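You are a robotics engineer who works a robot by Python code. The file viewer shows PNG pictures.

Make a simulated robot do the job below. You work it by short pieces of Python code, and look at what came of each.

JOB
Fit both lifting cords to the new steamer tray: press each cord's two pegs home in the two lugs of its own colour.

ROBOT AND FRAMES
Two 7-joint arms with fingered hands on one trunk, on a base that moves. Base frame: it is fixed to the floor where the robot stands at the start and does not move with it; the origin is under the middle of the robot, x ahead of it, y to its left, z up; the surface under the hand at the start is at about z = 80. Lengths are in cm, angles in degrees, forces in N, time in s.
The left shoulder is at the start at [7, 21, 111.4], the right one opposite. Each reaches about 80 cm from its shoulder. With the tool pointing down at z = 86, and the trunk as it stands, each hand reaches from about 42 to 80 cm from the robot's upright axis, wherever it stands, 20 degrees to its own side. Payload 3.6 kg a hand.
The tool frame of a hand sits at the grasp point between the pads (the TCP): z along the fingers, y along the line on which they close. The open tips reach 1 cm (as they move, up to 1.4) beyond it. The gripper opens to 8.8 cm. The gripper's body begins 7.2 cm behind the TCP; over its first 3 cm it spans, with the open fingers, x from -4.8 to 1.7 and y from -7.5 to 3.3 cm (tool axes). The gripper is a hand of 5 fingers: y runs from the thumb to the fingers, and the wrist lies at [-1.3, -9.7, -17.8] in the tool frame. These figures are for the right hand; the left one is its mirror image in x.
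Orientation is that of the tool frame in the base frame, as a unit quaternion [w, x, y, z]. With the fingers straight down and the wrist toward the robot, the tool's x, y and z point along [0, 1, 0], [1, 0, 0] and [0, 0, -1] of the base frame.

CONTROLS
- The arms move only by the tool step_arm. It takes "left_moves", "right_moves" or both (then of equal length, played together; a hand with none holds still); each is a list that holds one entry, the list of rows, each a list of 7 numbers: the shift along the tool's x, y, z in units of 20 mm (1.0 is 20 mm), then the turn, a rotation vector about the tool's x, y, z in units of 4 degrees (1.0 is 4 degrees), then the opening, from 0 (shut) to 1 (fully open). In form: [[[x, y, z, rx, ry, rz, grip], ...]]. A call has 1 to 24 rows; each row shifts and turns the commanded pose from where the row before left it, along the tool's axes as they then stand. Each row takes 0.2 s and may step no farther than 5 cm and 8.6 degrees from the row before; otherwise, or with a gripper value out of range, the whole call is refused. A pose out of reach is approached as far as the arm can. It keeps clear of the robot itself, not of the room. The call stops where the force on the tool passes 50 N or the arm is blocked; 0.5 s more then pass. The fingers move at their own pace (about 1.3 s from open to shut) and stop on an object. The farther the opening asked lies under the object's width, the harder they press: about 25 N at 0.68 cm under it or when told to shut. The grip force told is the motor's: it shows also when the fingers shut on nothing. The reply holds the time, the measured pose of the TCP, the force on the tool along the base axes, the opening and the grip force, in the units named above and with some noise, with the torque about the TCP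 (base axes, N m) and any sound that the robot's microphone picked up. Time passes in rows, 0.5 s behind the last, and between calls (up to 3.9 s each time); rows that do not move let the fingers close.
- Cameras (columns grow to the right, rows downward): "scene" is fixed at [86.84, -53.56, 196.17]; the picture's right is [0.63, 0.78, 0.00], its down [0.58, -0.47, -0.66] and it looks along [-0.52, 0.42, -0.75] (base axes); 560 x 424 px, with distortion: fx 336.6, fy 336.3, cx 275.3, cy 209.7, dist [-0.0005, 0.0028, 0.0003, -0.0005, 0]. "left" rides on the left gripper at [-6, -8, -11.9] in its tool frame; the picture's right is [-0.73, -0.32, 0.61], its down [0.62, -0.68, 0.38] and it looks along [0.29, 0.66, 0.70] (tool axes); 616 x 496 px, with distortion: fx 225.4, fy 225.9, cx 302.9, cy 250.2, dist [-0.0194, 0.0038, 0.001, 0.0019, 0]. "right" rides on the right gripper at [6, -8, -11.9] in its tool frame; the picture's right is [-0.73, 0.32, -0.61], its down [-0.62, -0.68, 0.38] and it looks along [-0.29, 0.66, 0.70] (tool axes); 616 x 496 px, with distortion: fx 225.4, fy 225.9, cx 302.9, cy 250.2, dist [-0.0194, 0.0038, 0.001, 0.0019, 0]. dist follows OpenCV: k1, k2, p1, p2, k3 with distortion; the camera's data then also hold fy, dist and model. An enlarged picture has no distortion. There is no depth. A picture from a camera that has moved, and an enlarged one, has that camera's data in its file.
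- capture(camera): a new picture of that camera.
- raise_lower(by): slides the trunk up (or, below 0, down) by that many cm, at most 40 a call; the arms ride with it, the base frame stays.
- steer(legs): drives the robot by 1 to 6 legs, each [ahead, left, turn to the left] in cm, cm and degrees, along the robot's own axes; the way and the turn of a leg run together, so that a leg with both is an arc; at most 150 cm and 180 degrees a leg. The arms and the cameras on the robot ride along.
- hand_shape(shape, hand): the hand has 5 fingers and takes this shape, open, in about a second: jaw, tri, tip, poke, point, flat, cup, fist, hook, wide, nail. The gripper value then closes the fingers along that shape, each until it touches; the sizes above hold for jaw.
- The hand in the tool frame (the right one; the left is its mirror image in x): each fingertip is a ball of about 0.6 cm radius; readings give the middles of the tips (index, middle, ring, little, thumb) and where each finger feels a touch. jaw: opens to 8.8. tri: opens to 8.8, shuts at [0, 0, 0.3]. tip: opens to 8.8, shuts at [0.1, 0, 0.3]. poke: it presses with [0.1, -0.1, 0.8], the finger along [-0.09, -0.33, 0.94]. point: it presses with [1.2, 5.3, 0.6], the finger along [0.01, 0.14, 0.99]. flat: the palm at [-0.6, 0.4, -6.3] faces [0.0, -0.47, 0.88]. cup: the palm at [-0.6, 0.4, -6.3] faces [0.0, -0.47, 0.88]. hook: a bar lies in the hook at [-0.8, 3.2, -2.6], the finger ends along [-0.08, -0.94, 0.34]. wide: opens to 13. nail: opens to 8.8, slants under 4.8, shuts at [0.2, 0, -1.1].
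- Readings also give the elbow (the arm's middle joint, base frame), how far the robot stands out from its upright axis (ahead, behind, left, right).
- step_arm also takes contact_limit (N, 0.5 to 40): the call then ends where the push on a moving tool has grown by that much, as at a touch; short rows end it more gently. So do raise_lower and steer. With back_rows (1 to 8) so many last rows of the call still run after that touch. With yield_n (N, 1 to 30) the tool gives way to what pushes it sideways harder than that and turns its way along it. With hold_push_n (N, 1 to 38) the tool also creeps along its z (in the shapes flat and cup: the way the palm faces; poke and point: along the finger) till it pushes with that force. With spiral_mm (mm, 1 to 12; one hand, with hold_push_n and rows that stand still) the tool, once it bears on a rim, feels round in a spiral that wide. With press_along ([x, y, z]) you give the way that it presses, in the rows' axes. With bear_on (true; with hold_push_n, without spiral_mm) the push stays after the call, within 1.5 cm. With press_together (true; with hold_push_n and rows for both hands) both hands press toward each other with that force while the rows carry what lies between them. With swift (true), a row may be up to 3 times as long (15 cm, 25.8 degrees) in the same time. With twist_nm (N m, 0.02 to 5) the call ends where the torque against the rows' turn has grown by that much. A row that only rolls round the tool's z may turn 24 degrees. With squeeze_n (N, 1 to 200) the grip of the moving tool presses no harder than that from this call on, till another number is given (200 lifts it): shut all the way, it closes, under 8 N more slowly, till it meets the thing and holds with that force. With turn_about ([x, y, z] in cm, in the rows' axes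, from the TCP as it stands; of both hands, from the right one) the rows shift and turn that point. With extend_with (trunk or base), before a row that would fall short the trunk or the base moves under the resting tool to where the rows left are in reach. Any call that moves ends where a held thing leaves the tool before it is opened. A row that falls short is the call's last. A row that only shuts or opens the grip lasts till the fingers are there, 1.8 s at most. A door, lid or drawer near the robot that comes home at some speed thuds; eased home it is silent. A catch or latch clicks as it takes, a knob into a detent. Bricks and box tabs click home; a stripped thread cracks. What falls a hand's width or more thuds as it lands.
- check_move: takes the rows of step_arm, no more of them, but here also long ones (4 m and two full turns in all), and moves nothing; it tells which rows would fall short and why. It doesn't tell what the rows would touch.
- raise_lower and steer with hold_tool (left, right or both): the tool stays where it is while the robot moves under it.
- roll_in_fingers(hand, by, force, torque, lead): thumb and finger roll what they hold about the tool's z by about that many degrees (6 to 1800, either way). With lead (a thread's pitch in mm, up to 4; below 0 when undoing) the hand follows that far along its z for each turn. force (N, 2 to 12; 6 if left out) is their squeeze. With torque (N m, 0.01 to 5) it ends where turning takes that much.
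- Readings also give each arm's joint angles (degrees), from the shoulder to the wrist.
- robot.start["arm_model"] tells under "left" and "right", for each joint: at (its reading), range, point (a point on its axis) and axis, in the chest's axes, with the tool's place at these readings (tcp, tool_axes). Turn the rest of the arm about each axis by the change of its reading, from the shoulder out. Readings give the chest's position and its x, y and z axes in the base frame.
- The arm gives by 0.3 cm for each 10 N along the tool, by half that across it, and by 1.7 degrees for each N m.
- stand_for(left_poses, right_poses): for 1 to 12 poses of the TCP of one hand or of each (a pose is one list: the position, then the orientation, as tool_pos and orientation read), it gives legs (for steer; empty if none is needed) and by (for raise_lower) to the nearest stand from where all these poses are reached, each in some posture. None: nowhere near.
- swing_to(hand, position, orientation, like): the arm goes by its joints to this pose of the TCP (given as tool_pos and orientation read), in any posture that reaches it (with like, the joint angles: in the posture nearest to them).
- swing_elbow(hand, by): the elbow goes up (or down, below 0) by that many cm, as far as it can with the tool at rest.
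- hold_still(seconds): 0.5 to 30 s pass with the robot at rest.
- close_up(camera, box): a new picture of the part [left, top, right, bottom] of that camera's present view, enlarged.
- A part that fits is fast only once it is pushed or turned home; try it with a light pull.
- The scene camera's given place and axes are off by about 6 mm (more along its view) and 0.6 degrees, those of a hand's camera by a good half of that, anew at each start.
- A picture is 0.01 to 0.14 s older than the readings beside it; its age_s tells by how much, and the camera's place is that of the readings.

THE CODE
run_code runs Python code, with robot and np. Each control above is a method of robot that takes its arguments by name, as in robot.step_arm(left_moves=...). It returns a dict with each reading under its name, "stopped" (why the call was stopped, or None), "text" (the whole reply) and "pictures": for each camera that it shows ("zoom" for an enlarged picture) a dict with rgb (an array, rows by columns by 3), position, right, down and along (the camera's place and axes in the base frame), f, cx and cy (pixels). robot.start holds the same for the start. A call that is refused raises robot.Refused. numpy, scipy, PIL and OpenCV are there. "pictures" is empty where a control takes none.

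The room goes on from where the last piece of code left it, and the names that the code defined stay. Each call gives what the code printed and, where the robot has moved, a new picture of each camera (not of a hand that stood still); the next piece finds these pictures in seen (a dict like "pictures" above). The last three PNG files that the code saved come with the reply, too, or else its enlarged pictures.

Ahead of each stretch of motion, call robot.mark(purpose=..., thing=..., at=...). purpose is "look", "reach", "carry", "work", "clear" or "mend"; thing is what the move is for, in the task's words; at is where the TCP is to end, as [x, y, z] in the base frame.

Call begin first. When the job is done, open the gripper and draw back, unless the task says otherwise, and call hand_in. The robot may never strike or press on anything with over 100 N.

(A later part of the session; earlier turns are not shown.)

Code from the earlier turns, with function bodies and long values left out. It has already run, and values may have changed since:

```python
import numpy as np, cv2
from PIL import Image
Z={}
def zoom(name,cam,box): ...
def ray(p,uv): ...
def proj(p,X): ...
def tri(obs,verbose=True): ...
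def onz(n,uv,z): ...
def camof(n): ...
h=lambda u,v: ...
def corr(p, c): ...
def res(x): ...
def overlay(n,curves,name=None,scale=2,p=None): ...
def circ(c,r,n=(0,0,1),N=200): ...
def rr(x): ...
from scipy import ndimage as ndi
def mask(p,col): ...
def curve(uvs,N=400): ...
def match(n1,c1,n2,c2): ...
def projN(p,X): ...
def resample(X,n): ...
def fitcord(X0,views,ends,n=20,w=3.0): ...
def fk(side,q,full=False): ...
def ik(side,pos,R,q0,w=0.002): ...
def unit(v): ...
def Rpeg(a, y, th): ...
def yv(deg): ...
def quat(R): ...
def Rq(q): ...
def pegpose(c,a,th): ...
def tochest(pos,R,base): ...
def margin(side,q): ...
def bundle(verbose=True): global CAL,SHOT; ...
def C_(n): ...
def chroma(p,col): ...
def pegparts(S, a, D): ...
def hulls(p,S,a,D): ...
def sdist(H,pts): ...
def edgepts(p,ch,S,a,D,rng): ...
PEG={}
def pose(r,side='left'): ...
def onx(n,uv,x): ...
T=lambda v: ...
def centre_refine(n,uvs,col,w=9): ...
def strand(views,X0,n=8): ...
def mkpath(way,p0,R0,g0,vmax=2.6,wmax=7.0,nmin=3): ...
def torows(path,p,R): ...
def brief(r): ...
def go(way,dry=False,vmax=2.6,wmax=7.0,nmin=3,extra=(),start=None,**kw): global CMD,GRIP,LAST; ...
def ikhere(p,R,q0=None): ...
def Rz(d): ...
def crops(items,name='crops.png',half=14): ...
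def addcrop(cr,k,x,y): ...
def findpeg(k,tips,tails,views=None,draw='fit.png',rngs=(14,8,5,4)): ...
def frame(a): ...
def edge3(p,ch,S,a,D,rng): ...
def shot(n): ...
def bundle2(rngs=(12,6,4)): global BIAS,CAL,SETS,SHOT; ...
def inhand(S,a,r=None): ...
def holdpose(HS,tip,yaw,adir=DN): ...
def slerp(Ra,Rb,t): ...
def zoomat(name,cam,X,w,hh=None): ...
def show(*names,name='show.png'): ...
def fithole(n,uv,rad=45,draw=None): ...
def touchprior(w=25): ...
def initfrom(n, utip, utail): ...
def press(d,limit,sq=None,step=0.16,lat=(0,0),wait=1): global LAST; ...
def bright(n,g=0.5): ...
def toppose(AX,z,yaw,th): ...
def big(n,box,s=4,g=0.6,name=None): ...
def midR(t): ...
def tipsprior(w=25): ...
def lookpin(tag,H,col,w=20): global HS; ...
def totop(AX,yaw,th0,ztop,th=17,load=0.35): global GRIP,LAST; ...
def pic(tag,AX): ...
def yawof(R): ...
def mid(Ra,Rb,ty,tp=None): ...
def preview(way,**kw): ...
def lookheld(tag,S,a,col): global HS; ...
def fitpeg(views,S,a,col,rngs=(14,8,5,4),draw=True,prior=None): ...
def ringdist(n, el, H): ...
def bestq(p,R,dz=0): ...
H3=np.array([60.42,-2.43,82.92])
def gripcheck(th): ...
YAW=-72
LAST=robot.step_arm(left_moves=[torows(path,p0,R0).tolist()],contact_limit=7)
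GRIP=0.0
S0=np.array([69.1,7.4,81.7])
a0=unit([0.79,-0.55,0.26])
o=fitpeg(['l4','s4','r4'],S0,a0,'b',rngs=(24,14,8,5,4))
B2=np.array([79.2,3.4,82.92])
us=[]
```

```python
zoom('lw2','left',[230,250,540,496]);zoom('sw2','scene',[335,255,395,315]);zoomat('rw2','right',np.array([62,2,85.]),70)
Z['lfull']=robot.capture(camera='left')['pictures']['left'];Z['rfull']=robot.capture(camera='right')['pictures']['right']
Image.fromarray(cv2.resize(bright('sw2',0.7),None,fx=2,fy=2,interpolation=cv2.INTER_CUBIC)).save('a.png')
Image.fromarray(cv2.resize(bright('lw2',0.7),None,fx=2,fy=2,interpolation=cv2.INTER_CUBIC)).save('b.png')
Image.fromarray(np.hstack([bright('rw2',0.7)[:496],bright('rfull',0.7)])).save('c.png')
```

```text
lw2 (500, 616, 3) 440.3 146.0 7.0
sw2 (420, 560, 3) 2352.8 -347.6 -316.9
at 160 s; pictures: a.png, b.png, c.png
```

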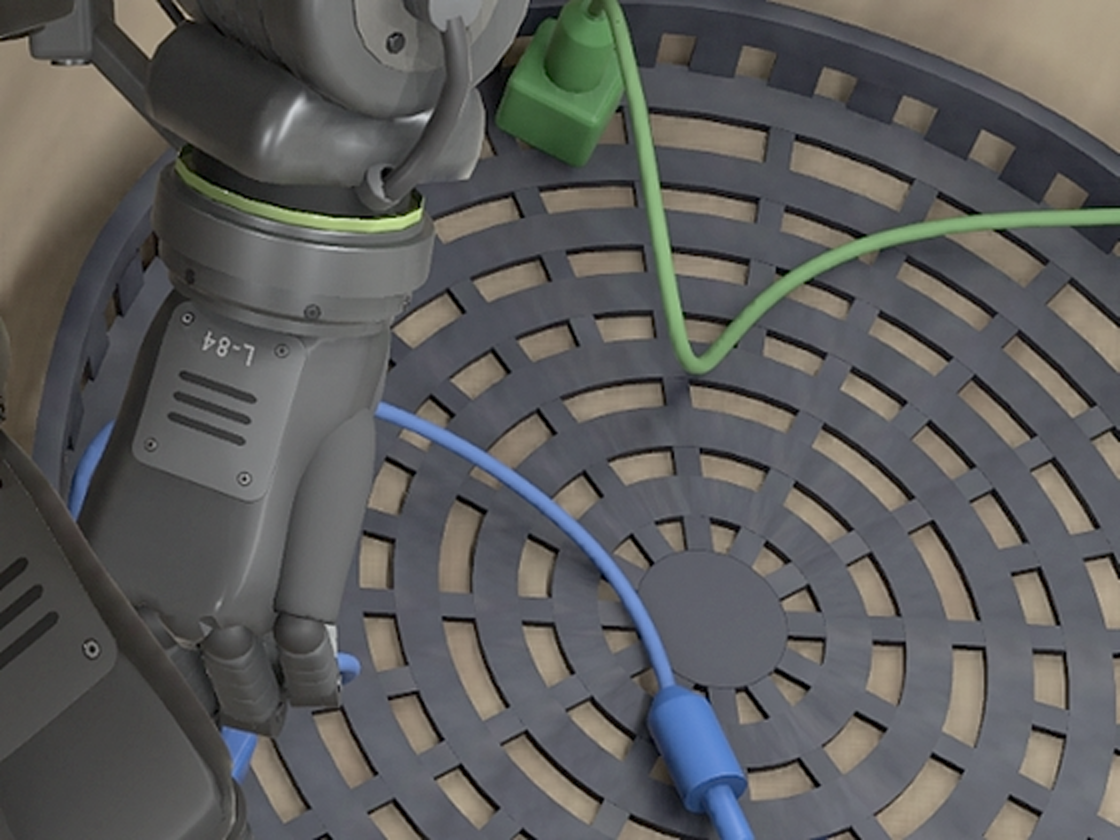

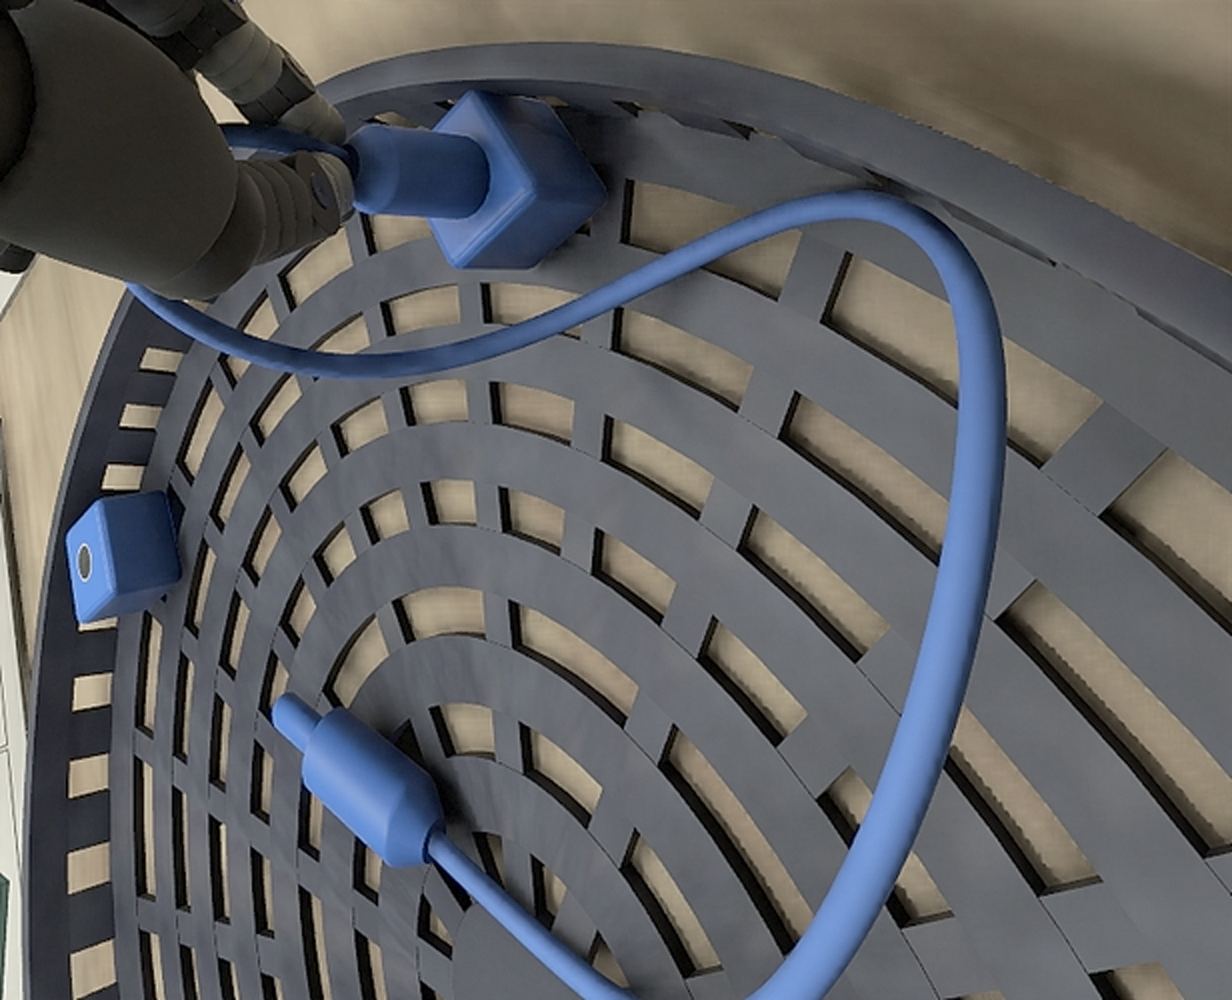

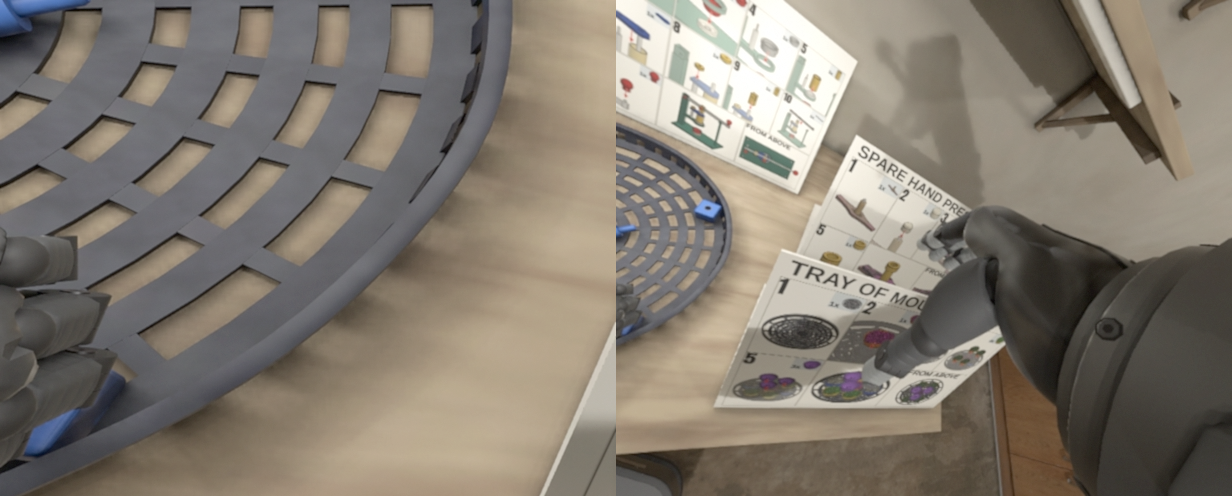

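```python
L=np.array([(440,850),(520,920),(610,995),(800,985),(870,880),(925,740),(965,590),(982,430),(975,300),(930,225),(860,203),(780,225),(680,265),(570,320),(450,358),(340,365),(240,345),(170,315),(135,290)])/2
Sx=np.array([(668,685),(650,635),(610,570),(550,510),(480,458),(420,425),(380,410),(108,432),(85,470),(75,510),(355,665)])/2
cl=C_('lw2');cs=C_('sw2')
from scipy.interpolate import splprep,splev
tck,_=splprep(L.T,s=0,k=2);Ld=np.array(splev(np.linspace(0,1,500),tck)).T
for s in Sx:
    es=[]
    for l in Ld:
        X,e=tri([(cl,l),(cs,s)]);es.append((max(e),X,l))
    E=np.array([e[0] for e in es]);loc=[i for i in range(500) if E[i]==E[max(0,i-15):i+15].min() and E[i]<0.3]
    print(s*2,[(es[i][1].round(1).tolist(),(es[i][2]*2).round(0).tolist(),E[i]) for i in loc])
ch=chroma(cl,'b')
for i in range(0,500,20):
    l=Ld[i];t=unit(np.r_[Ld[min(i+1,499)]-Ld[max(i-1,0)],0])[:2];nn=np.array([-t[1],t[0]])
    ss=np.linspace(-25,25,201);v=ndi.map_coordinates(ch,[l[1]+ss*nn[1],l[0]+ss*nn[0]],order=1);m=v>(v[90:110].max()+np.percentile(v,10))/2
    lab,_=ndi.label(m);w=(lab==lab[100]).sum()*0.25 if lab[100] else np.nan
    o,d=ray(cl,l);zc=d@cl['along'];rad=np.array([l[0]-cl['cx'],l[1]-cl['cy']])/cl['f'];k=np.sqrt(1+(rad@nn)**2/(1+(rad@t)**2))
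    dep=0.44*cl['f']*k/w
    print((l*2).round(0),w,(o+d*dep/zc).round(1))
```

```text
[668. 685.] [([66.8, 9.4, 81.0], [443.0, 853.0], np.float64(0.0)), ([65.4, 13.7, 73.1], [787.0, 993.0], np.float64(0.01))]
[650. 635.] [([65.4, 10.4, 80.4], [527.0, 927.0], np.float64(0.0)), ([64.6, 12.8, 76.0], [736.0, 1011.0], np.float64(0.0))]
[610. 570.] [([63.6, 10.9, 80.7], [607.0, 993.0], np.float64(0.01)), ([63.6, 10.9, 80.6], [610.0, 995.0], np.float64(0.01)), ([63.5, 11.0, 80.5], [614.0, 997.0], np.float64(0.01)), ([63.5, 11.0, 80.5], [618.0, 999.0], np.float64(0.01)), ([63.5, 11.0, 80.4], [622.0, 1000.0], np.float64(0.01)), ([63.5, 11.1, 80.3], [626.0, 1002.0], np.float64(0.01)), ([63.5, 11.1, 80.3], [629.0, 1003.0], np.float64(0.01)), ([63.5, 11.2, 80.2], [633.0, 1004.0], np.float64(0.01))]
[550. 510.] [([61.8, 10.0, 82.4], [618.0, 999.0], np.float64(0.01)), ([61.7, 10.1, 82.3], [622.0, 1000.0], np.float64(0.01)), ([61.7, 10.1, 82.3], [626.0, 1002.0], np.float64(0.01))]
[480. 458.] [([60.3, 8.1, 85.3], [530.0, 930.0], np.float64(0.0)), ([60.3, 8.1, 85.3], [533.0, 933.0], np.float64(0.0)), ([59.6, 9.6, 82.6], [732.0, 1012.0], np.float64(0.0))]
[420. 425.] [([59.2, 6.5, 87.5], [440.0, 850.0], np.float64(0.08)), ([59.2, 6.5, 87.5], [443.0, 853.0], np.float64(0.08)), ([58.0, 8.9, 83.0], [807.0, 980.0], np.float64(0.0))]
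[380. 410.] [([57.1, 8.2, 83.3], [842.0, 934.0], np.float64(0.01)), ([57.1, 8.2, 83.3], [844.0, 931.0], np.float64(0.01))]
[108. 432.] [([52.9, 2.3, 82.9], [982.0, 333.0], np.float64(0.01)), ([52.9, 2.2, 83.0], [982.0, 329.0], np.float64(0.01)), ([53.7, 0.9, 85.7], [757.0, 234.0], np.float64(0.0))]
[ 85. 470.] [([53.0, 1.4, 82.0], [963.0, 269.0], np.float64(0.01)), ([53.0, 1.4, 82.0], [961.0, 265.0], np.float64(0.01)), ([53.6, 0.5, 83.9], [828.0, 208.0], np.float64(0.0))]
[ 75. 510.] [([53.4, 0.9, 81.0], [943.0, 237.0], np.float64(0.0)), ([53.7, 0.3, 82.1], [868.0, 203.0], np.float64(0.0))]
[355. 665.] [([59.3, 7.5, 72.6], [952.0, 651.0], np.float64(0.01)), ([62.6, 0.2, 87.4], [229.0, 341.0], np.float64(0.02)), ([62.7, 0.1, 87.5], [225.0, 340.0], np.float64(0.02)), ([62.7, 0.1, 87.6], [221.0, 339.0], np.float64(0.02)), ([62.7, 0.1, 87.6], [217.0, 337.0], np.float64(0.02)), ([62.7, 0.0, 87.7], [214.0, 336.0], np.float64(0.02)), ([62.7, 0.0, 87.8], [210.0, 334.0], np.float64(0.02)), ([62.7, -0.0, 87.8], [206.0, 333.0], np.float64(0.02)), ([62.8, -0.0, 87.9], [202.0, 331.0], np.float64(0.02)), ([62.8, -0.1, 88.0], [198.0, 329.0], np.float64(0.02)), ([62.8, -0.1, 88.0], [194.0, 328.0], np.float64(0.02)), ([62.8, -0.1, 88.1], [191.0, 326.0], np.float64(0.02)), ([62.8, -0.2, 88.2], [187.0, 324.0], np.float64(0.02)), ([62.8, -0.2, 88.2], [183.0, 322.0], np.float64(0.02)), ([62.8, -0.3, 88.3], [179.0, 320.0], np.float64(0.02))]
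[440. 850.] 15.75 [62.8  7.9 84.5]
[503. 904.] 14.25 [63.7  9.2 82.5]
[563. 962.] 15.25 [62.4  9.6 82.7]
[ 633. 1004.] nan [nan nan nan]
[ 723. 1013.] nan [nan nan nan]
[801. 985.] 24.0 [59.5  9.9 81. ]
[850. 919.] 27.75 [56.1  7.5 84.7]
[887. 843.] 28.75 [55.1  6.6 85.2]
[916. 766.] 28.25 [54.6  6.  85. ]
[942. 687.] 27.0 [54.3  5.5 84.5]
[962. 606.] 27.25 [53.7  4.7 84.7]
[975. 524.] 28.0 [53.   4.  85.3]
[981. 442.] 27.25 [52.7  3.3 85.1]
[984. 358.] 23.0 [52.9  2.5 83.3]
[967. 277.] 21.0 [52.6  1.7 83.7]
[914. 215.] 15.5 [53.4  0.6 81.7]
[832. 207.] 14.75 [54.5  0.1 81.3]
[753. 235.] 14.5 [55.7  0.2 81.7]
[676. 267.] 18.25 [55.1  0.9 85.3]
[603. 305.] 14.75 [57.7  0.8 83.4]
[526. 337.] 20.5 [55.8  1.5 87.8]
[446. 359.] 23.75 [55.4  1.8 89.6]
[363. 366.] 24.5 [55.6  1.7 90.5]
[281. 356.] 22.5 [56.7  1.4 90.7]
[202. 331.] 13.75 [62.2  0.  88.2]
at 160 s; pictures: none, as the robot has not moved
```

```python
B2=np.array([79.09,3.50,82.93])
S,a=PEG['bB']
print([ (j['range']) for j in robot.start['arm_model']['left']['joints']] if 'joints' in robot.start['arm_model']['left'] else robot.start['arm_model']['left'])
for th in (45,50,55,60):
    c,Rg=pegpose(S-1.45*a,a,th);pg=c+[0,0,0.08]-Rg@[0,-0.12,0.33]
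    print(th,pg.round(2),'z',Rg[:,2].round(2),ikhere(pg,Rg),ikhere(pg,Rg,np.array([60,30,-80,90,-60,-70,-20.])))
HSn=(np.array([0,-0.12,0.33])+1.45*np.array([-np.sin(np.radians(50)),0,np.cos(np.radians(50))]),np.array([-np.sin(np.radians(50)),0,np.cos(np.radians(50))]))
for y in (-15,-30,-45,-60,-75):
    ph,Rh=holdpose(HSn,B2+[0,0,-0.8],y);pt,Rt=toppose(B2,86.5,y,17)
    print(y,ph.round(1),ikhere(ph,Rh),'cam',(ph+Rh@[-6,-8,-11.9]).round(1),'wrist',(ph+Rh@[1.3,-9.7,-17.8]).round(1),'| top',ikhere(pt,Rt))
```

```text
{'at': [91.98, 64.06, -79.1, 123.2, 65.85, -80.92, 59.61], 'range': [[-66.0, 170.0], [-23.0, 147.0], [-147.0, 147.0], [2.0, 144.0], [-164.0, 164.0], [-81.0, 81.0], [-172.0, 172.0]], 'point': [[6.69, 14.18, 0.04], [6.69, 20.98, 0.04], [10.71, 29.25, 0.2], [22.64, 47.31, 1.2], [29.7, 40.88, 3.24], [39.47, 24.01, 6.74], [42.8, 24.01, 2.36]], 'axis': [[0.0, -1.0, -0.0005], [-0.0374, -0.0005, 0.9993], [-0.4371, -0.8993, -0.0168], [0.2067, -0.0823, -0.9749], [-0.4932, 0.8519, -0.1764], [-0.6865, -0.5057, -0.5225], [-0.6055, -0.0004, 0.7959]], 'slides': [False, False, False, False, False, False, False], 'tcp': [49.24, 22.76, -11.0], 'tool_axes': [[0.0, 1.0, 0.0004], [1.0, 0.0, 0.0046], [0.0046, 0.0004, -1.0]]}
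45 [68.08  8.69 81.56] z [ 0.71 -0.38 -0.59] (array([ 53.,  47., -93., 109., -10., -76., 171.]), np.float64(0.0), np.float64(1.0)) (array([  92.,   29., -146.,  109.,    6.,  -77., -152.]), np.float64(0.0), np.float64(1.0))
50 [68.1   8.69 81.58] z [ 0.66 -0.36 -0.66] (array([ 56.,  46., -94., 109.,  -3., -77., 166.]), np.float64(0.0), np.float64(4.0)) (array([  94.,   28., -146.,  109.,   12.,  -74., -156.]), np.float64(0.0), np.float64(1.0))
55 [68.12  8.68 81.6 ] z [ 0.61 -0.33 -0.72] (array([ 59.,  46., -96., 109.,   3., -79., 162.]), np.float64(0.0), np.float64(2.0)) (array([  94.,   30., -142.,  109., -163.,   73.,   15.]), np.float64(0.01), np.float64(1.0))
60 [68.14  8.67 81.62] z [ 0.55 -0.3  -0.78] (array([ 64.,  44., -99., 109.,  10., -80., 159.]), np.float64(0.0), np.float64(1.0)) (array([  82.,   39., -122.,  109., -163.,   77.,   -6.]), np.float64(0.0), np.float64(1.0))
-15 [79.1  3.2 85.4] (array([  89.,    6., -128.,   67.,   41.,  -70.,   57.]), np.float64(0.0), np.float64(11.0)) cam [68.1 -7.2 88.4] wrist [66.5 -6.6 97.8] | top (array([  94.,   22., -120.,   75.,   57.,  -48.,   55.]), np.float64(0.0), np.float64(27.0))
-30 [79.1  3.2 85.4] (array([  90.,   14., -127.,   78.,   29.,  -62.,   54.]), np.float64(0.0), np.float64(19.0)) cam [65.7 -4.  88.4] wrist [64.3 -3.  97.8] | top (array([  95.,   25., -122.,   76.,   61.,  -37.,   40.]), np.float64(0.0), np.float64(25.0))
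-45 [79.   3.2 85.4] (array([  89.,   23., -124.,   85.,   17.,  -52.,   48.]), np.float64(0.0), np.float64(23.0)) cam [64.2 -0.3 88.4] wrist [63.1  1.  97.8] | top (array([  94.,   28., -121.,   75.,   75.,  -27.,   13.]), np.float64(0.0), np.float64(26.0))
-60 [78.9  3.3 85.4] (array([  87.,   31., -119.,   88.,    9.,  -37.,   39.]), np.float64(0.0), np.float64(28.0)) cam [63.7  3.7 88.4] wrist [63.   5.3 97.8] | top (array([  85.,   32., -104.,   70.,   91.,  -32.,  -27.]), np.float64(0.01), np.float64(43.0))
-75 [78.9  3.3 85.4] (array([  83.,   37., -114.,   86.,    9.,  -19.,   24.]), np.float64(0.0), np.float64(33.0)) cam [64.3  7.7 88.4] wrist [64.   9.4 97.8] | top (array([ 76.,  31., -88.,  63., 102., -44., -59.]), np.float64(0.01), np.float64(37.0))
at 160 s; pictures: none, as the robot has not moved
```

```python
p0,R0=pose(LAST);h=yv(YAW+90)
c,Rg=pegpose(S-1.45*a,a,50)
pe=p0+[0,0,8.0]-1.2*h+[0,1.0,0]
way=[(p0+[0,0,0.5],R0,0.2),(p0+[0,0,2.0]-0.6*h,R0,0.36),(p0+[0,0,5.5]-1.4*h,R0,0.36),(pe,mid(R0,Rg,0.08,0.05),0.36)]
robot.mark(purpose='clear',thing='blue peg',at=pe.round(1).tolist())
go(way,vmax=1.3,squeeze_n=11)
zoom('sw','scene',[320,240,440,360])
```

```text
stopped: None | t 162.7 | pos [59.15, -1.95, 94.42] | F [0.0, 1.0, 0.1] T [-0.01, 0.01, 0.01] | w 3.14 gf 0.0 | q [112.7, 43.3, -123.8, 125.7, 59.1, -37.2, 33.0] | chest z 115.82
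    left_fingertips: [[0.07, 2.19, 0.31], [0.71, -0.29, -4.04], [2.06, -0.47, -4.71], [3.13, -0.63, -5.19], [0.07, -2.27, 0.19]]
    left joints allow a turn about the tool's z of: [10.0, -150.0]
err [-0.08 -0.07 -0.3 ] [0.3 0.7 0.1]
sw (420, 560, 3) 1177.2 -86.6 -106.1
at 163 s; pictures: scene, left, sw.png
```

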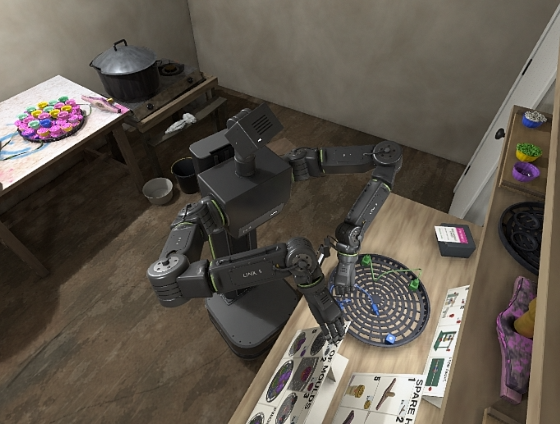

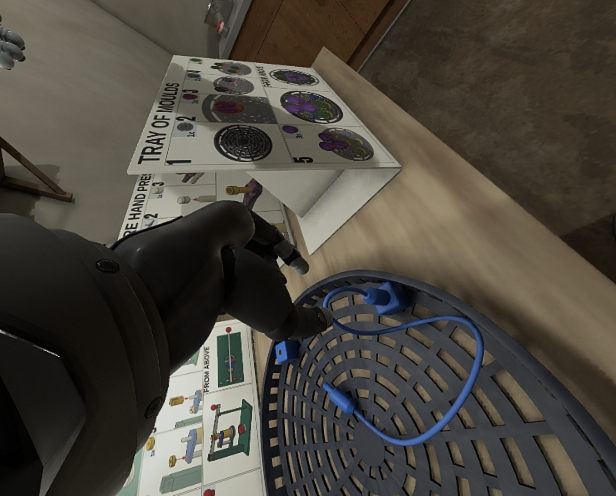

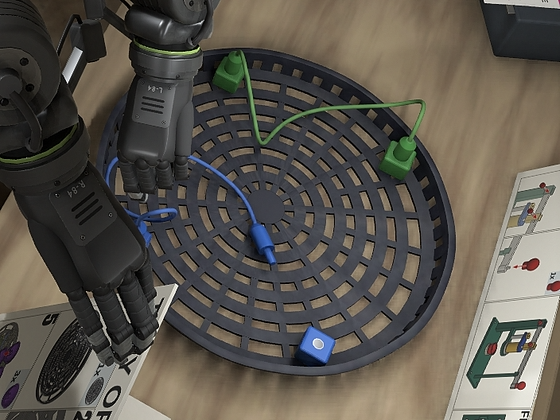

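```python
S,a=PEG['bB']
zoomat('l4','left',S,40);zoomat('s4','scene',S,22,17);zoomat('r4','right',S,50)
o=fitpeg(['l4','s4','r4'],S,a,'b',rngs=(14,8,5,4));print(o[0].round(2),o[1].round(3),o[3:]);PEG['bB']=o[:2];S,a=o[:2]
c,Rg=pegpose(S-1.45*a,a,50);pg=c+[0,0,0.08]-Rg@[0,-0.12,0.33]
p0,R0=pose(LAST)
ph=pg+[0,0,2.2]
way=[(p0+0.3*(ph-p0)*[1,1,0]+[0,0,0.3],mid(R0,Rg,0.3,0.2),0.34),(p0+0.75*(ph-p0)*[1,1,0]+[0,0,-2.5],mid(R0,Rg,0.72,0.6),0.32),(ph+[0,0,3.0],mid(R0,Rg,0.95,0.92),0.3),(ph,Rg,0.3)]
preview(way,wmax=7.7)
```

```text
[69.48  7.94 81.32] [ 0.869 -0.471  0.152] ([78, 81, 36], 0.7547304920788025)
22 rows
every row is in reach
left fingertips at the last pose, as now bent (base frame): [[69.5, 10.7, 83.4], [65.0, 10.3, 85.7], [63.6, 10.8, 85.1], [62.6, 11.1, 84.7], [67.3, 6.8, 83.5]]
[59.4 -1.6 94.5] [ 112.   43. -123.  125.   59.  -39.   36.] 0.0 cam [ 48.    0.6 104.8]
[60.8  0.  94.7] [ 111.   44. -121.  123.   60.  -47.   53.] 0.0 cam [ 50.2  -1.  106. ]
[62.2  1.7 94.7] [ 108.   47. -118.  123.   55.  -51.   71.] 0.0 cam [ 52.6  -0.9 106.6]
[63.6  3.5 94. ] [ 103.   51. -115.  123.   47.  -55.   91.] 0.0 cam [ 55.   -0.  106.4]
[65.1  5.2 92.8] [  97.   53. -112.  122.   41.  -60.  111.] 0.0 cam [ 57.6   1.2 105.8]
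[66.6  7.  91. ] [  91.   53. -110.  120.   33.  -65.  131.] 0.0 cam [ 60.    2.7 104.4]
[68.   8.7 87.7] [  79.   52. -108.  118.   15.  -72.  156.] 0.0 cam [ 60.5   4.5 100.6]
[68.1  8.8 83.6] [  68.   47. -105.  113.    2.  -79.  171.] 0.0 cam [59.9  4.2 96. ]
[68.1  8.8 83.6] [  68.   47. -105.  113.    2.  -79.  171.] 0.0 cam [59.9  4.2 96. ]
at 163 s; pictures: scene, fit.png
```

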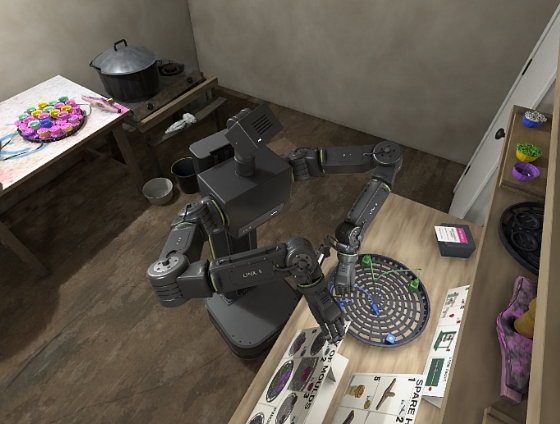

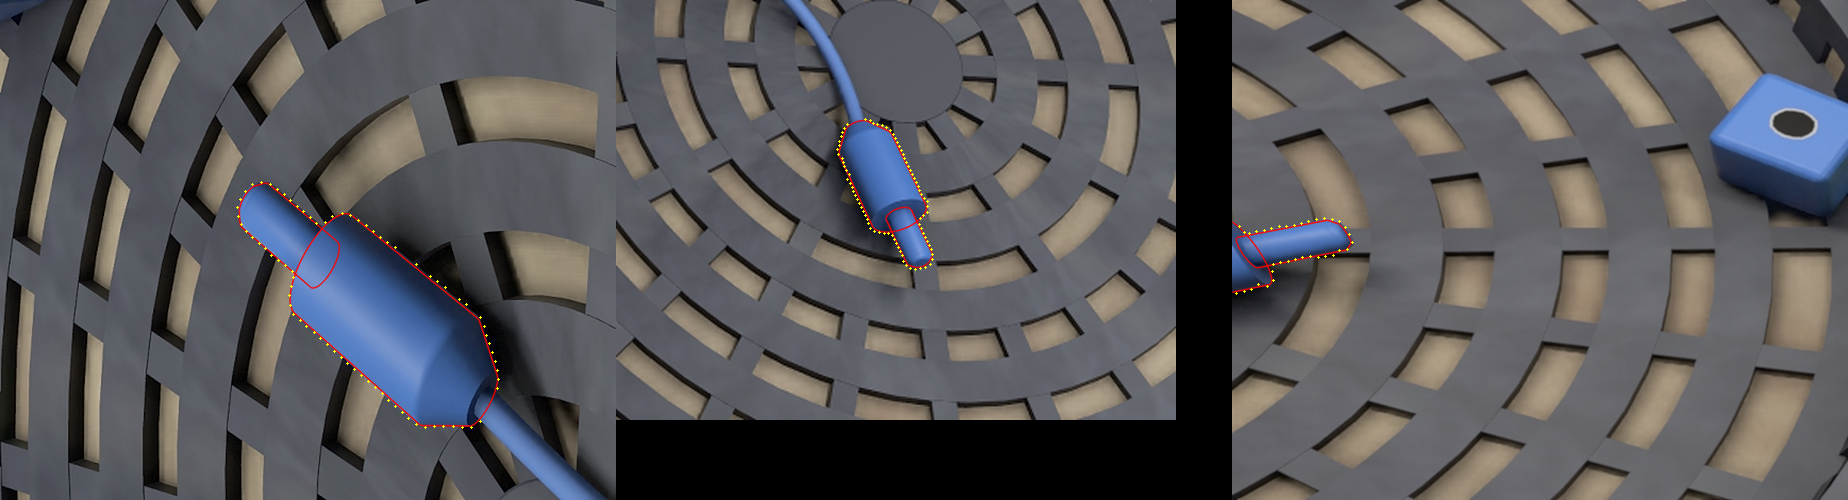

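```python
Rg=Rz(-2.5)@Rg;pg=c+[0,0,0.16]-Rg@[0,-0.12,0.33];ph=pg+[0,0,2.1]
way=[(p0+0.3*(ph-p0)*[1,1,0]+[0,0,0.3],mid(R0,Rg,0.3,0.2),0.34),(p0+0.75*(ph-p0)*[1,1,0]+[0,0,-2.5],mid(R0,Rg,0.72,0.6),0.32),(ph+[0,0,3.0],mid(R0,Rg,0.95,0.92),0.3),(ph,Rg,0.3)]
path=mkpath(way,p0,R0,GRIP,2.6,7.7)+[(pg,Rg,0.3)]
txt=robot.check_move(left_moves=[torows(path,p0,R0).tolist()])['text'];print(len(path),txt)
if 'every row is in reach' in txt:
    robot.mark(purpose='reach',thing='blue peg',at=pg.round(1).tolist())
    go(way,wmax=7.7)
    zoomat('l6','left',S,55);zoomat('s6','scene',S,22,17);zoomat('r6','right',S,50)
    o=fitpeg(['l6','s6','r6'],S,a,'b',rngs=(18,12,8,5,4));print(o[0].round(2),o[1].round(3),o[3:])
```

```text
23 every row is in reach
left fingertips at the last pose, as now bent (base frame): [[69.6, 10.7, 81.3], [65.1, 10.5, 83.6], [63.7, 11.0, 83.0], [62.8, 11.4, 82.6], [67.2, 6.9, 81.3]]
stopped: None | t 167.7 | pos [68.25, 8.97, 83.56] | F [0.6, -1.1, -0.2] T [-0.03, -0.01, 0.0] | w 2.67 gf 0.0 | q [63.0, 49.1, -99.9, 113.1, -0.7, -75.7, 166.9] | chest z 116.14
    left_fingertips: [[0.04, 1.94, 0.37], [0.71, -0.29, -4.04], [2.06, -0.47, -4.71], [3.13, -0.63, -5.19], [-0.02, -2.0, 0.23]]
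    left joints allow a turn about the tool's z of: [190.0, -20.0]
err [ 0.18  0.12 -0.01] [-0.1  0.   0.1]
[69.49  7.93 81.35] [ 0.874 -0.466  0.138] ([2, 69, 36], 0.5730296823965626)
at 168 s; pictures: scene, left, fit.png
```

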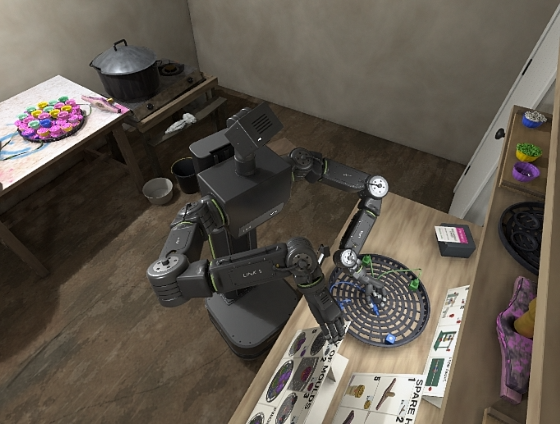

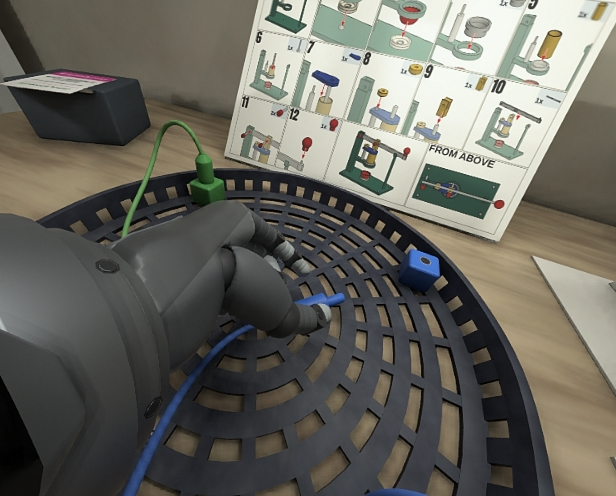

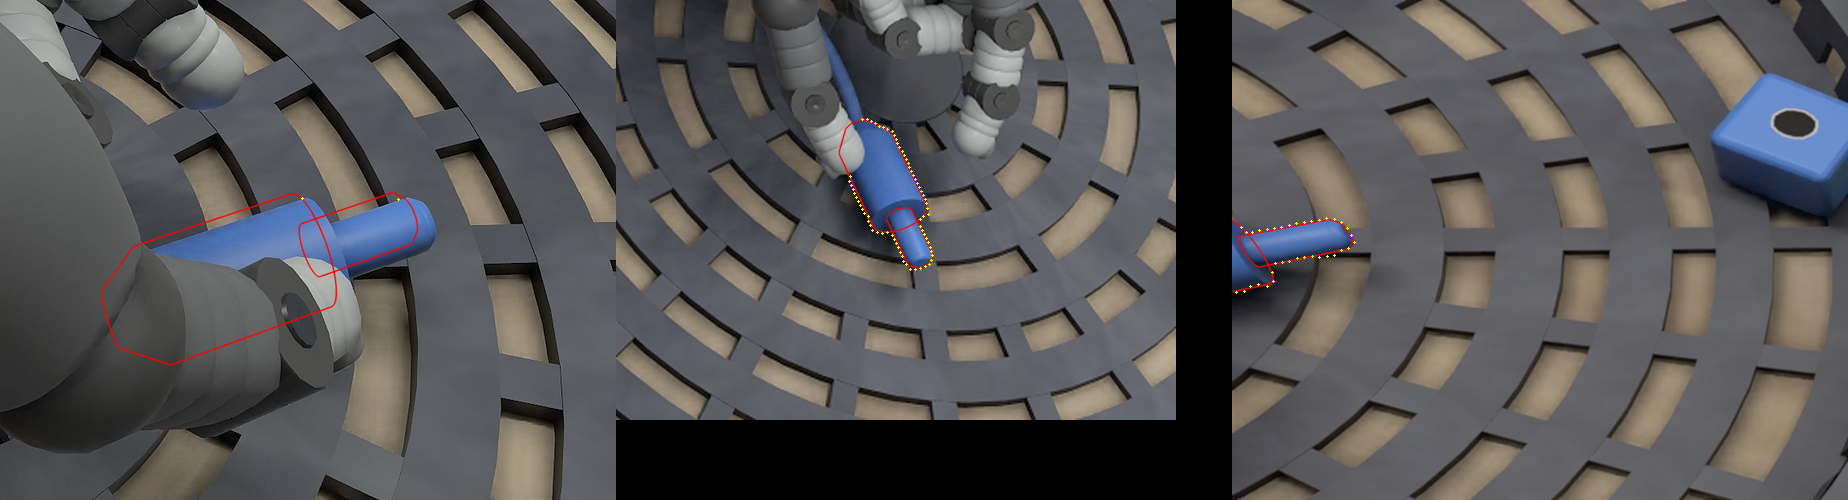

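```python
p0,R0=pose(LAST);T_=[p0+R0@np.array(t) for t in LAST['left_fingertips'][::4]]
zoomat('l7','left',B2,40)
u,e=fithole('l7',proj(C_('l7'),B2),45);oo,d=ray(C_('l7'),u);print('hole ray misses B2 by',(oo+d*((B2-oo)@d)-B2).round(2),'on z',onz(C_('l7'),u,82.93).round(2))
cs=C_('s6')
overlay('s6',[(circ(t,0.6,unit(t-cs['position'])),(255,255,0)) for t in T_])
cl=C_('l6')
overlay('l6',[(circ(t,0.6,unit(t-cl['position'])),(255,255,0)) for t in T_])
# left-only fit with the direction kept and the peg resting on the floor
o1=fitpeg(['l6'],S+[0.15,-0.15,0.05],a,'b',rngs=(14,8,5,4),prior=lambda S_,a_:np.r_[60*(a_-a),30*(S_[2]-81.5)],draw='fit2.png');print(o1[0].round(2),o1[1].round(3),o1[3:])
print('cam',cl['position'])
```

```text
l7 hole [323.7 255.1] [45.3 88.8] 65
hole ray misses B2 by [ 0.02 -0.16  0.04] on z [79.16  3.34 82.93]
[69.49  7.69 81.5 ] [ 0.861 -0.48   0.167] ([46], 0.4809846581600352)
cam [59.33121581  4.25091394 96.30157428]
at 168 s; pictures: ov_s6.png, ov_l6.png, fit2.png
```

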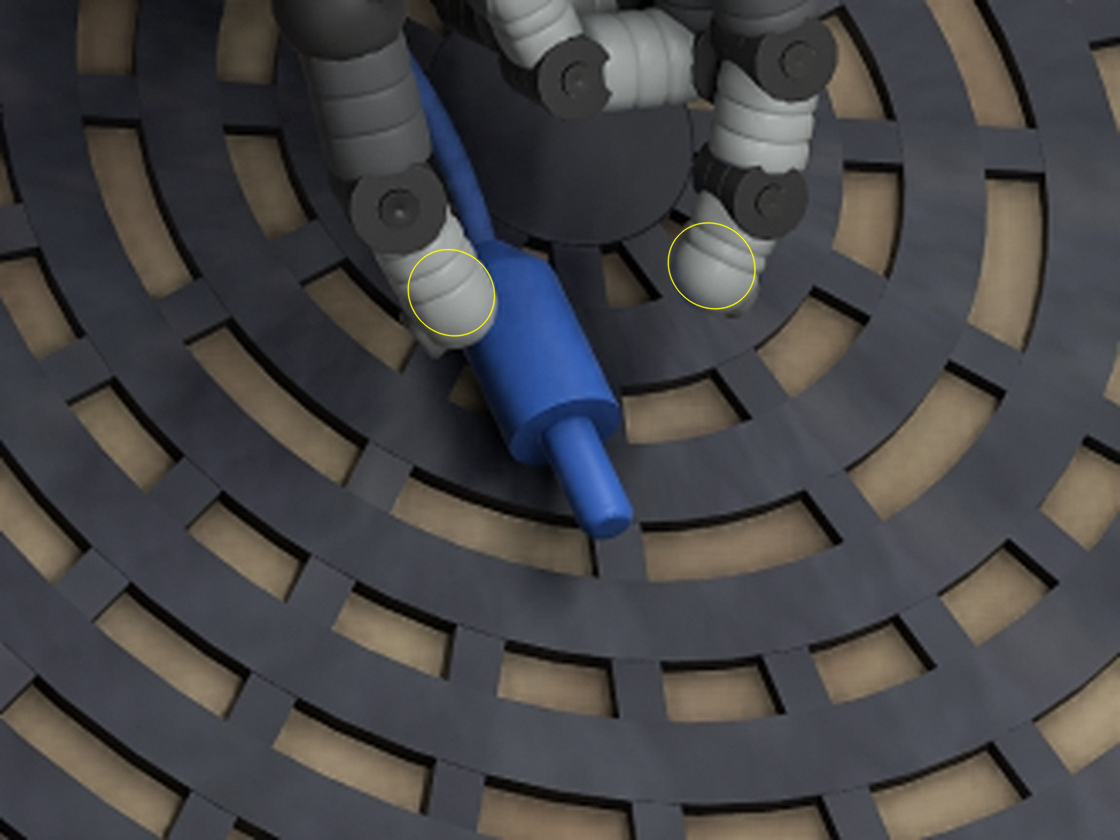

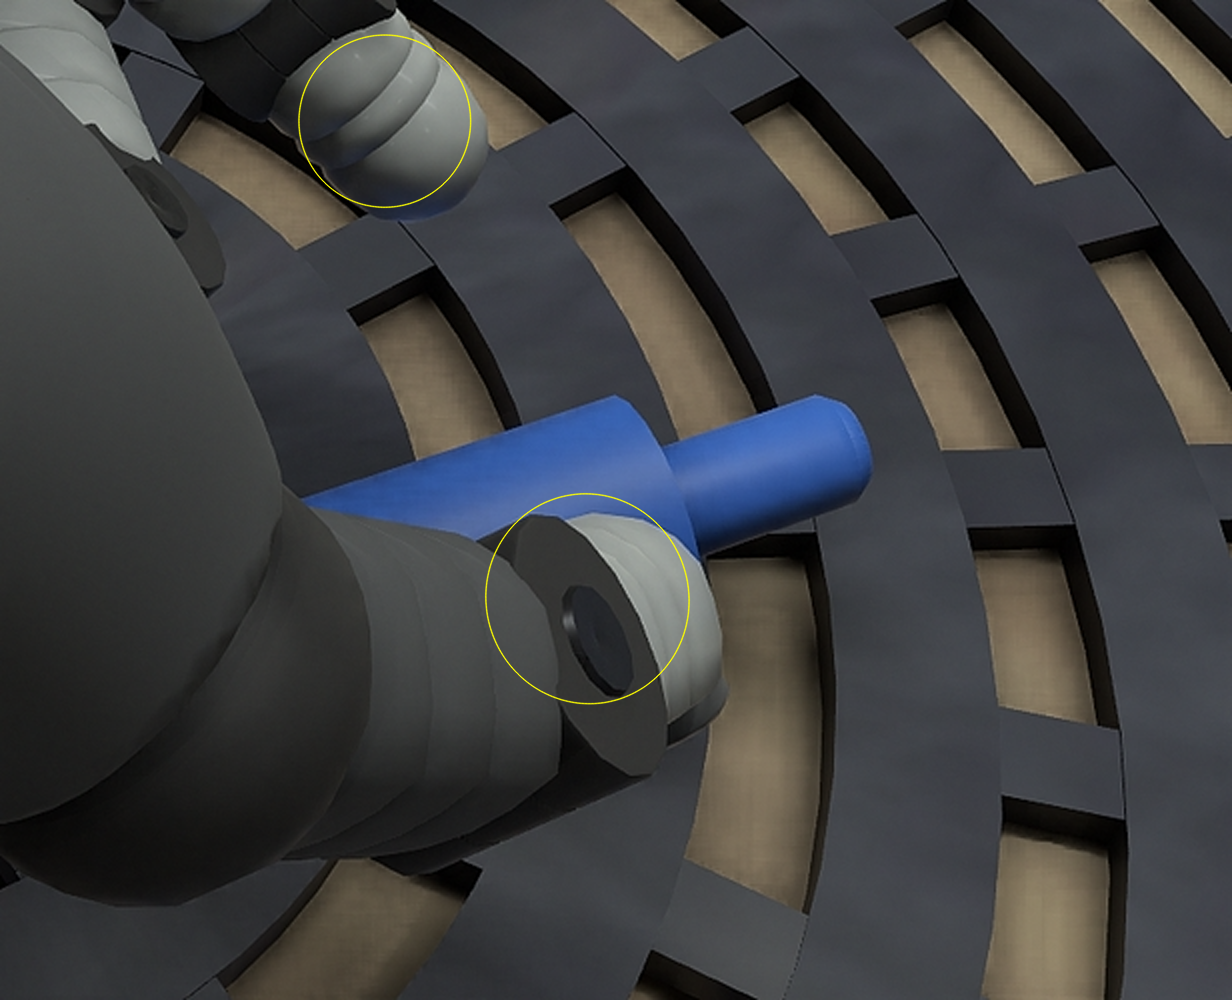

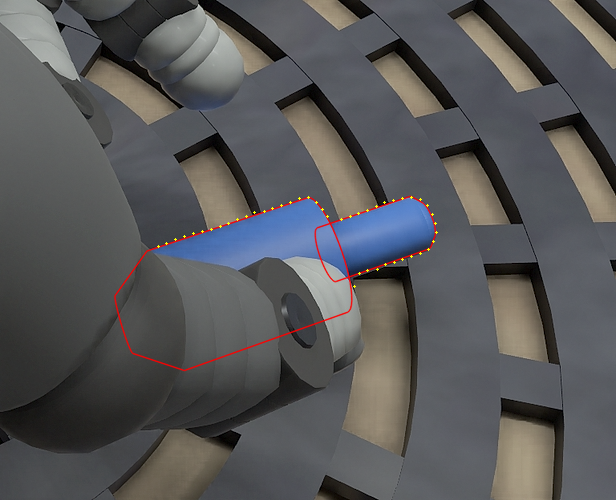

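```python
o=fitpeg(['l6','s6'],o1[0],o1[1],'b',rngs=(8,5,4));print(o[0].round(2),o[1].round(3),o[3:])
S=(o[0]+o1[0])/2;a=unit(o[1]+o1[1]);PEG['bB']=(S,a)
c,Rg=pegpose(S-1.45*a,a,50);Rg=Rz(-1.0)@Rg;pg=c+[0,0,0.08]-Rg@[0,-0.12,0.33]
print(S.round(2),a.round(3),pg.round(2),ikhere(pg,Rg))
path=go([(pg,Rg,0.3)],dry=True,vmax=0.9)
```

```text
[69.49  7.69 81.51] [ 0.86  -0.482  0.171] ([48, 26], 0.5536525059569741)
[69.49  7.69 81.51] [ 0.86  -0.481  0.169] [68.08  8.62 81.55] (array([  61.,   47., -101.,  109.,   -4.,  -75.,  170.]), np.float64(0.0), np.float64(2.0))
4 rows
every row is in reach
left fingertips at the last pose, as now bent (base frame): [[69.2, 10.1, 81.4], [64.9, 10.1, 83.6], [63.5, 10.6, 83.0], [62.5, 11.0, 82.6], [67.2, 6.8, 81.4]]
at 168 s; pictures: scene, fit.png
```

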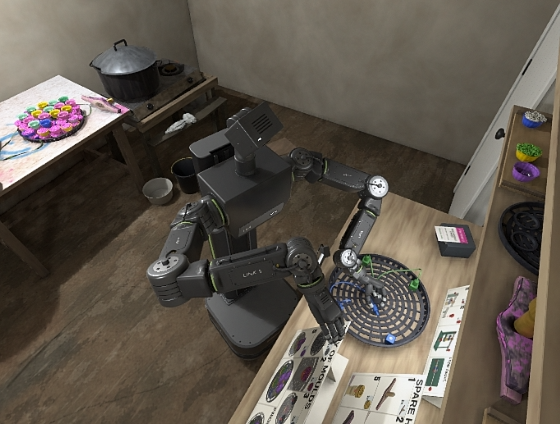

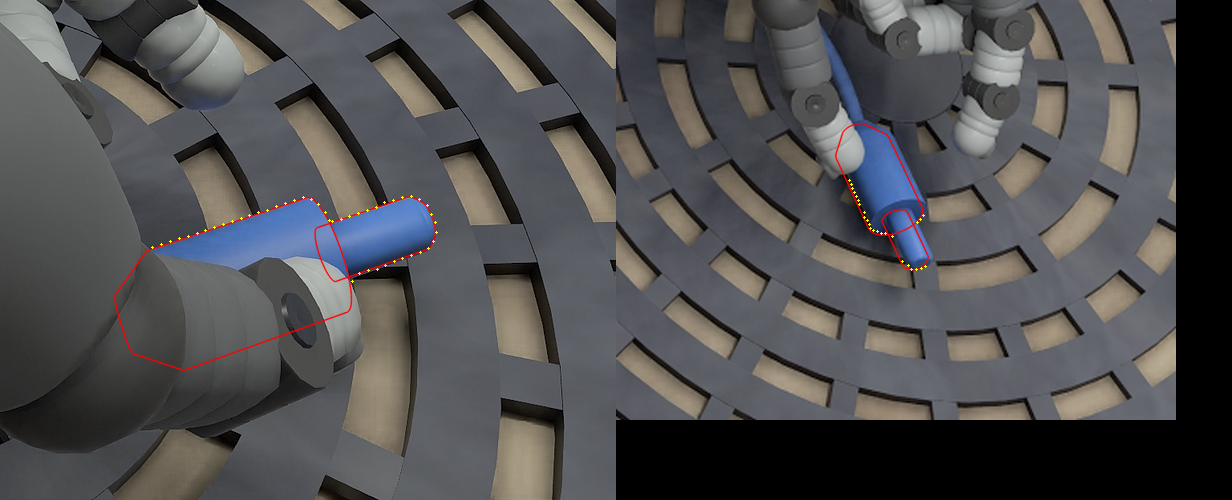

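```python
S=np.array([69.50,7.78,81.49]);a=unit([0.865,-0.475,0.16]);PEG['bB']=(S,a)
c,Rg=pegpose(S-1.45*a,a,50);Rg=Rz(-1.0)@Rg;pg=c+[0,0,0.08]-Rg@[0,-0.12,0.33]
robot.mark(purpose='reach',thing='blue peg',at=pg.round(1).tolist())
go([(pg,Rg,0.3)],vmax=0.9,extra=(0.0,0.0),squeeze_n=10)
gripcheck(50)
lookheld('8',S,a,'b')
```

```text
stopped: None | t 170.4 | pos [68.01, 8.51, 81.56] | F [-0.1, -0.6, 0.1] T [0.04, 0.02, 0.02] | w 1.05 gf 10.5 | q [55.5, 47.4, -94.1, 110.4, -4.8, -75.9, 165.6] | chest z 116.09
    left_mean force: [0.01, 0.45, -0.13]
    left_fingertips: [[-0.22, 1.05, 0.51], [0.74, -0.3, -4.51], [2.09, -0.56, -4.97], [2.91, -0.71, -5.51], [0.01, -1.4, 0.27]]
    left_touch: [[-0.16, 0.67, 0.44], -, -, -, [-0.03, -1.07, 0.32]]
    left joints allow a turn about the tool's z of: [190.0, -20.0]
err [-0.08 -0.19  0.01] [-0.1 -0.1 -0.1]
contact outward of tip centres: -0.02 0.01 tips apart 2.47
two views [69.44  7.47 81.59] [ 0.79  -0.577  0.207] ([59, 58], 0.6986450643867408)
in hand: S [-1.16 -0.19  1.32] a [-0.791 -0.107  0.602] theta 52.7 pinch behind shoulder 1.4 off axis [-0.05 -0.13 -0.08]
in hand: S [-1.19 -0.24  1.24] a [-0.787 -0.1    0.609] theta 52.2 pinch behind shoulder 1.38 off axis [-0.   -0.07 -0.01]
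at 170 s; pictures: scene, left, fit.png, fit2.png
```

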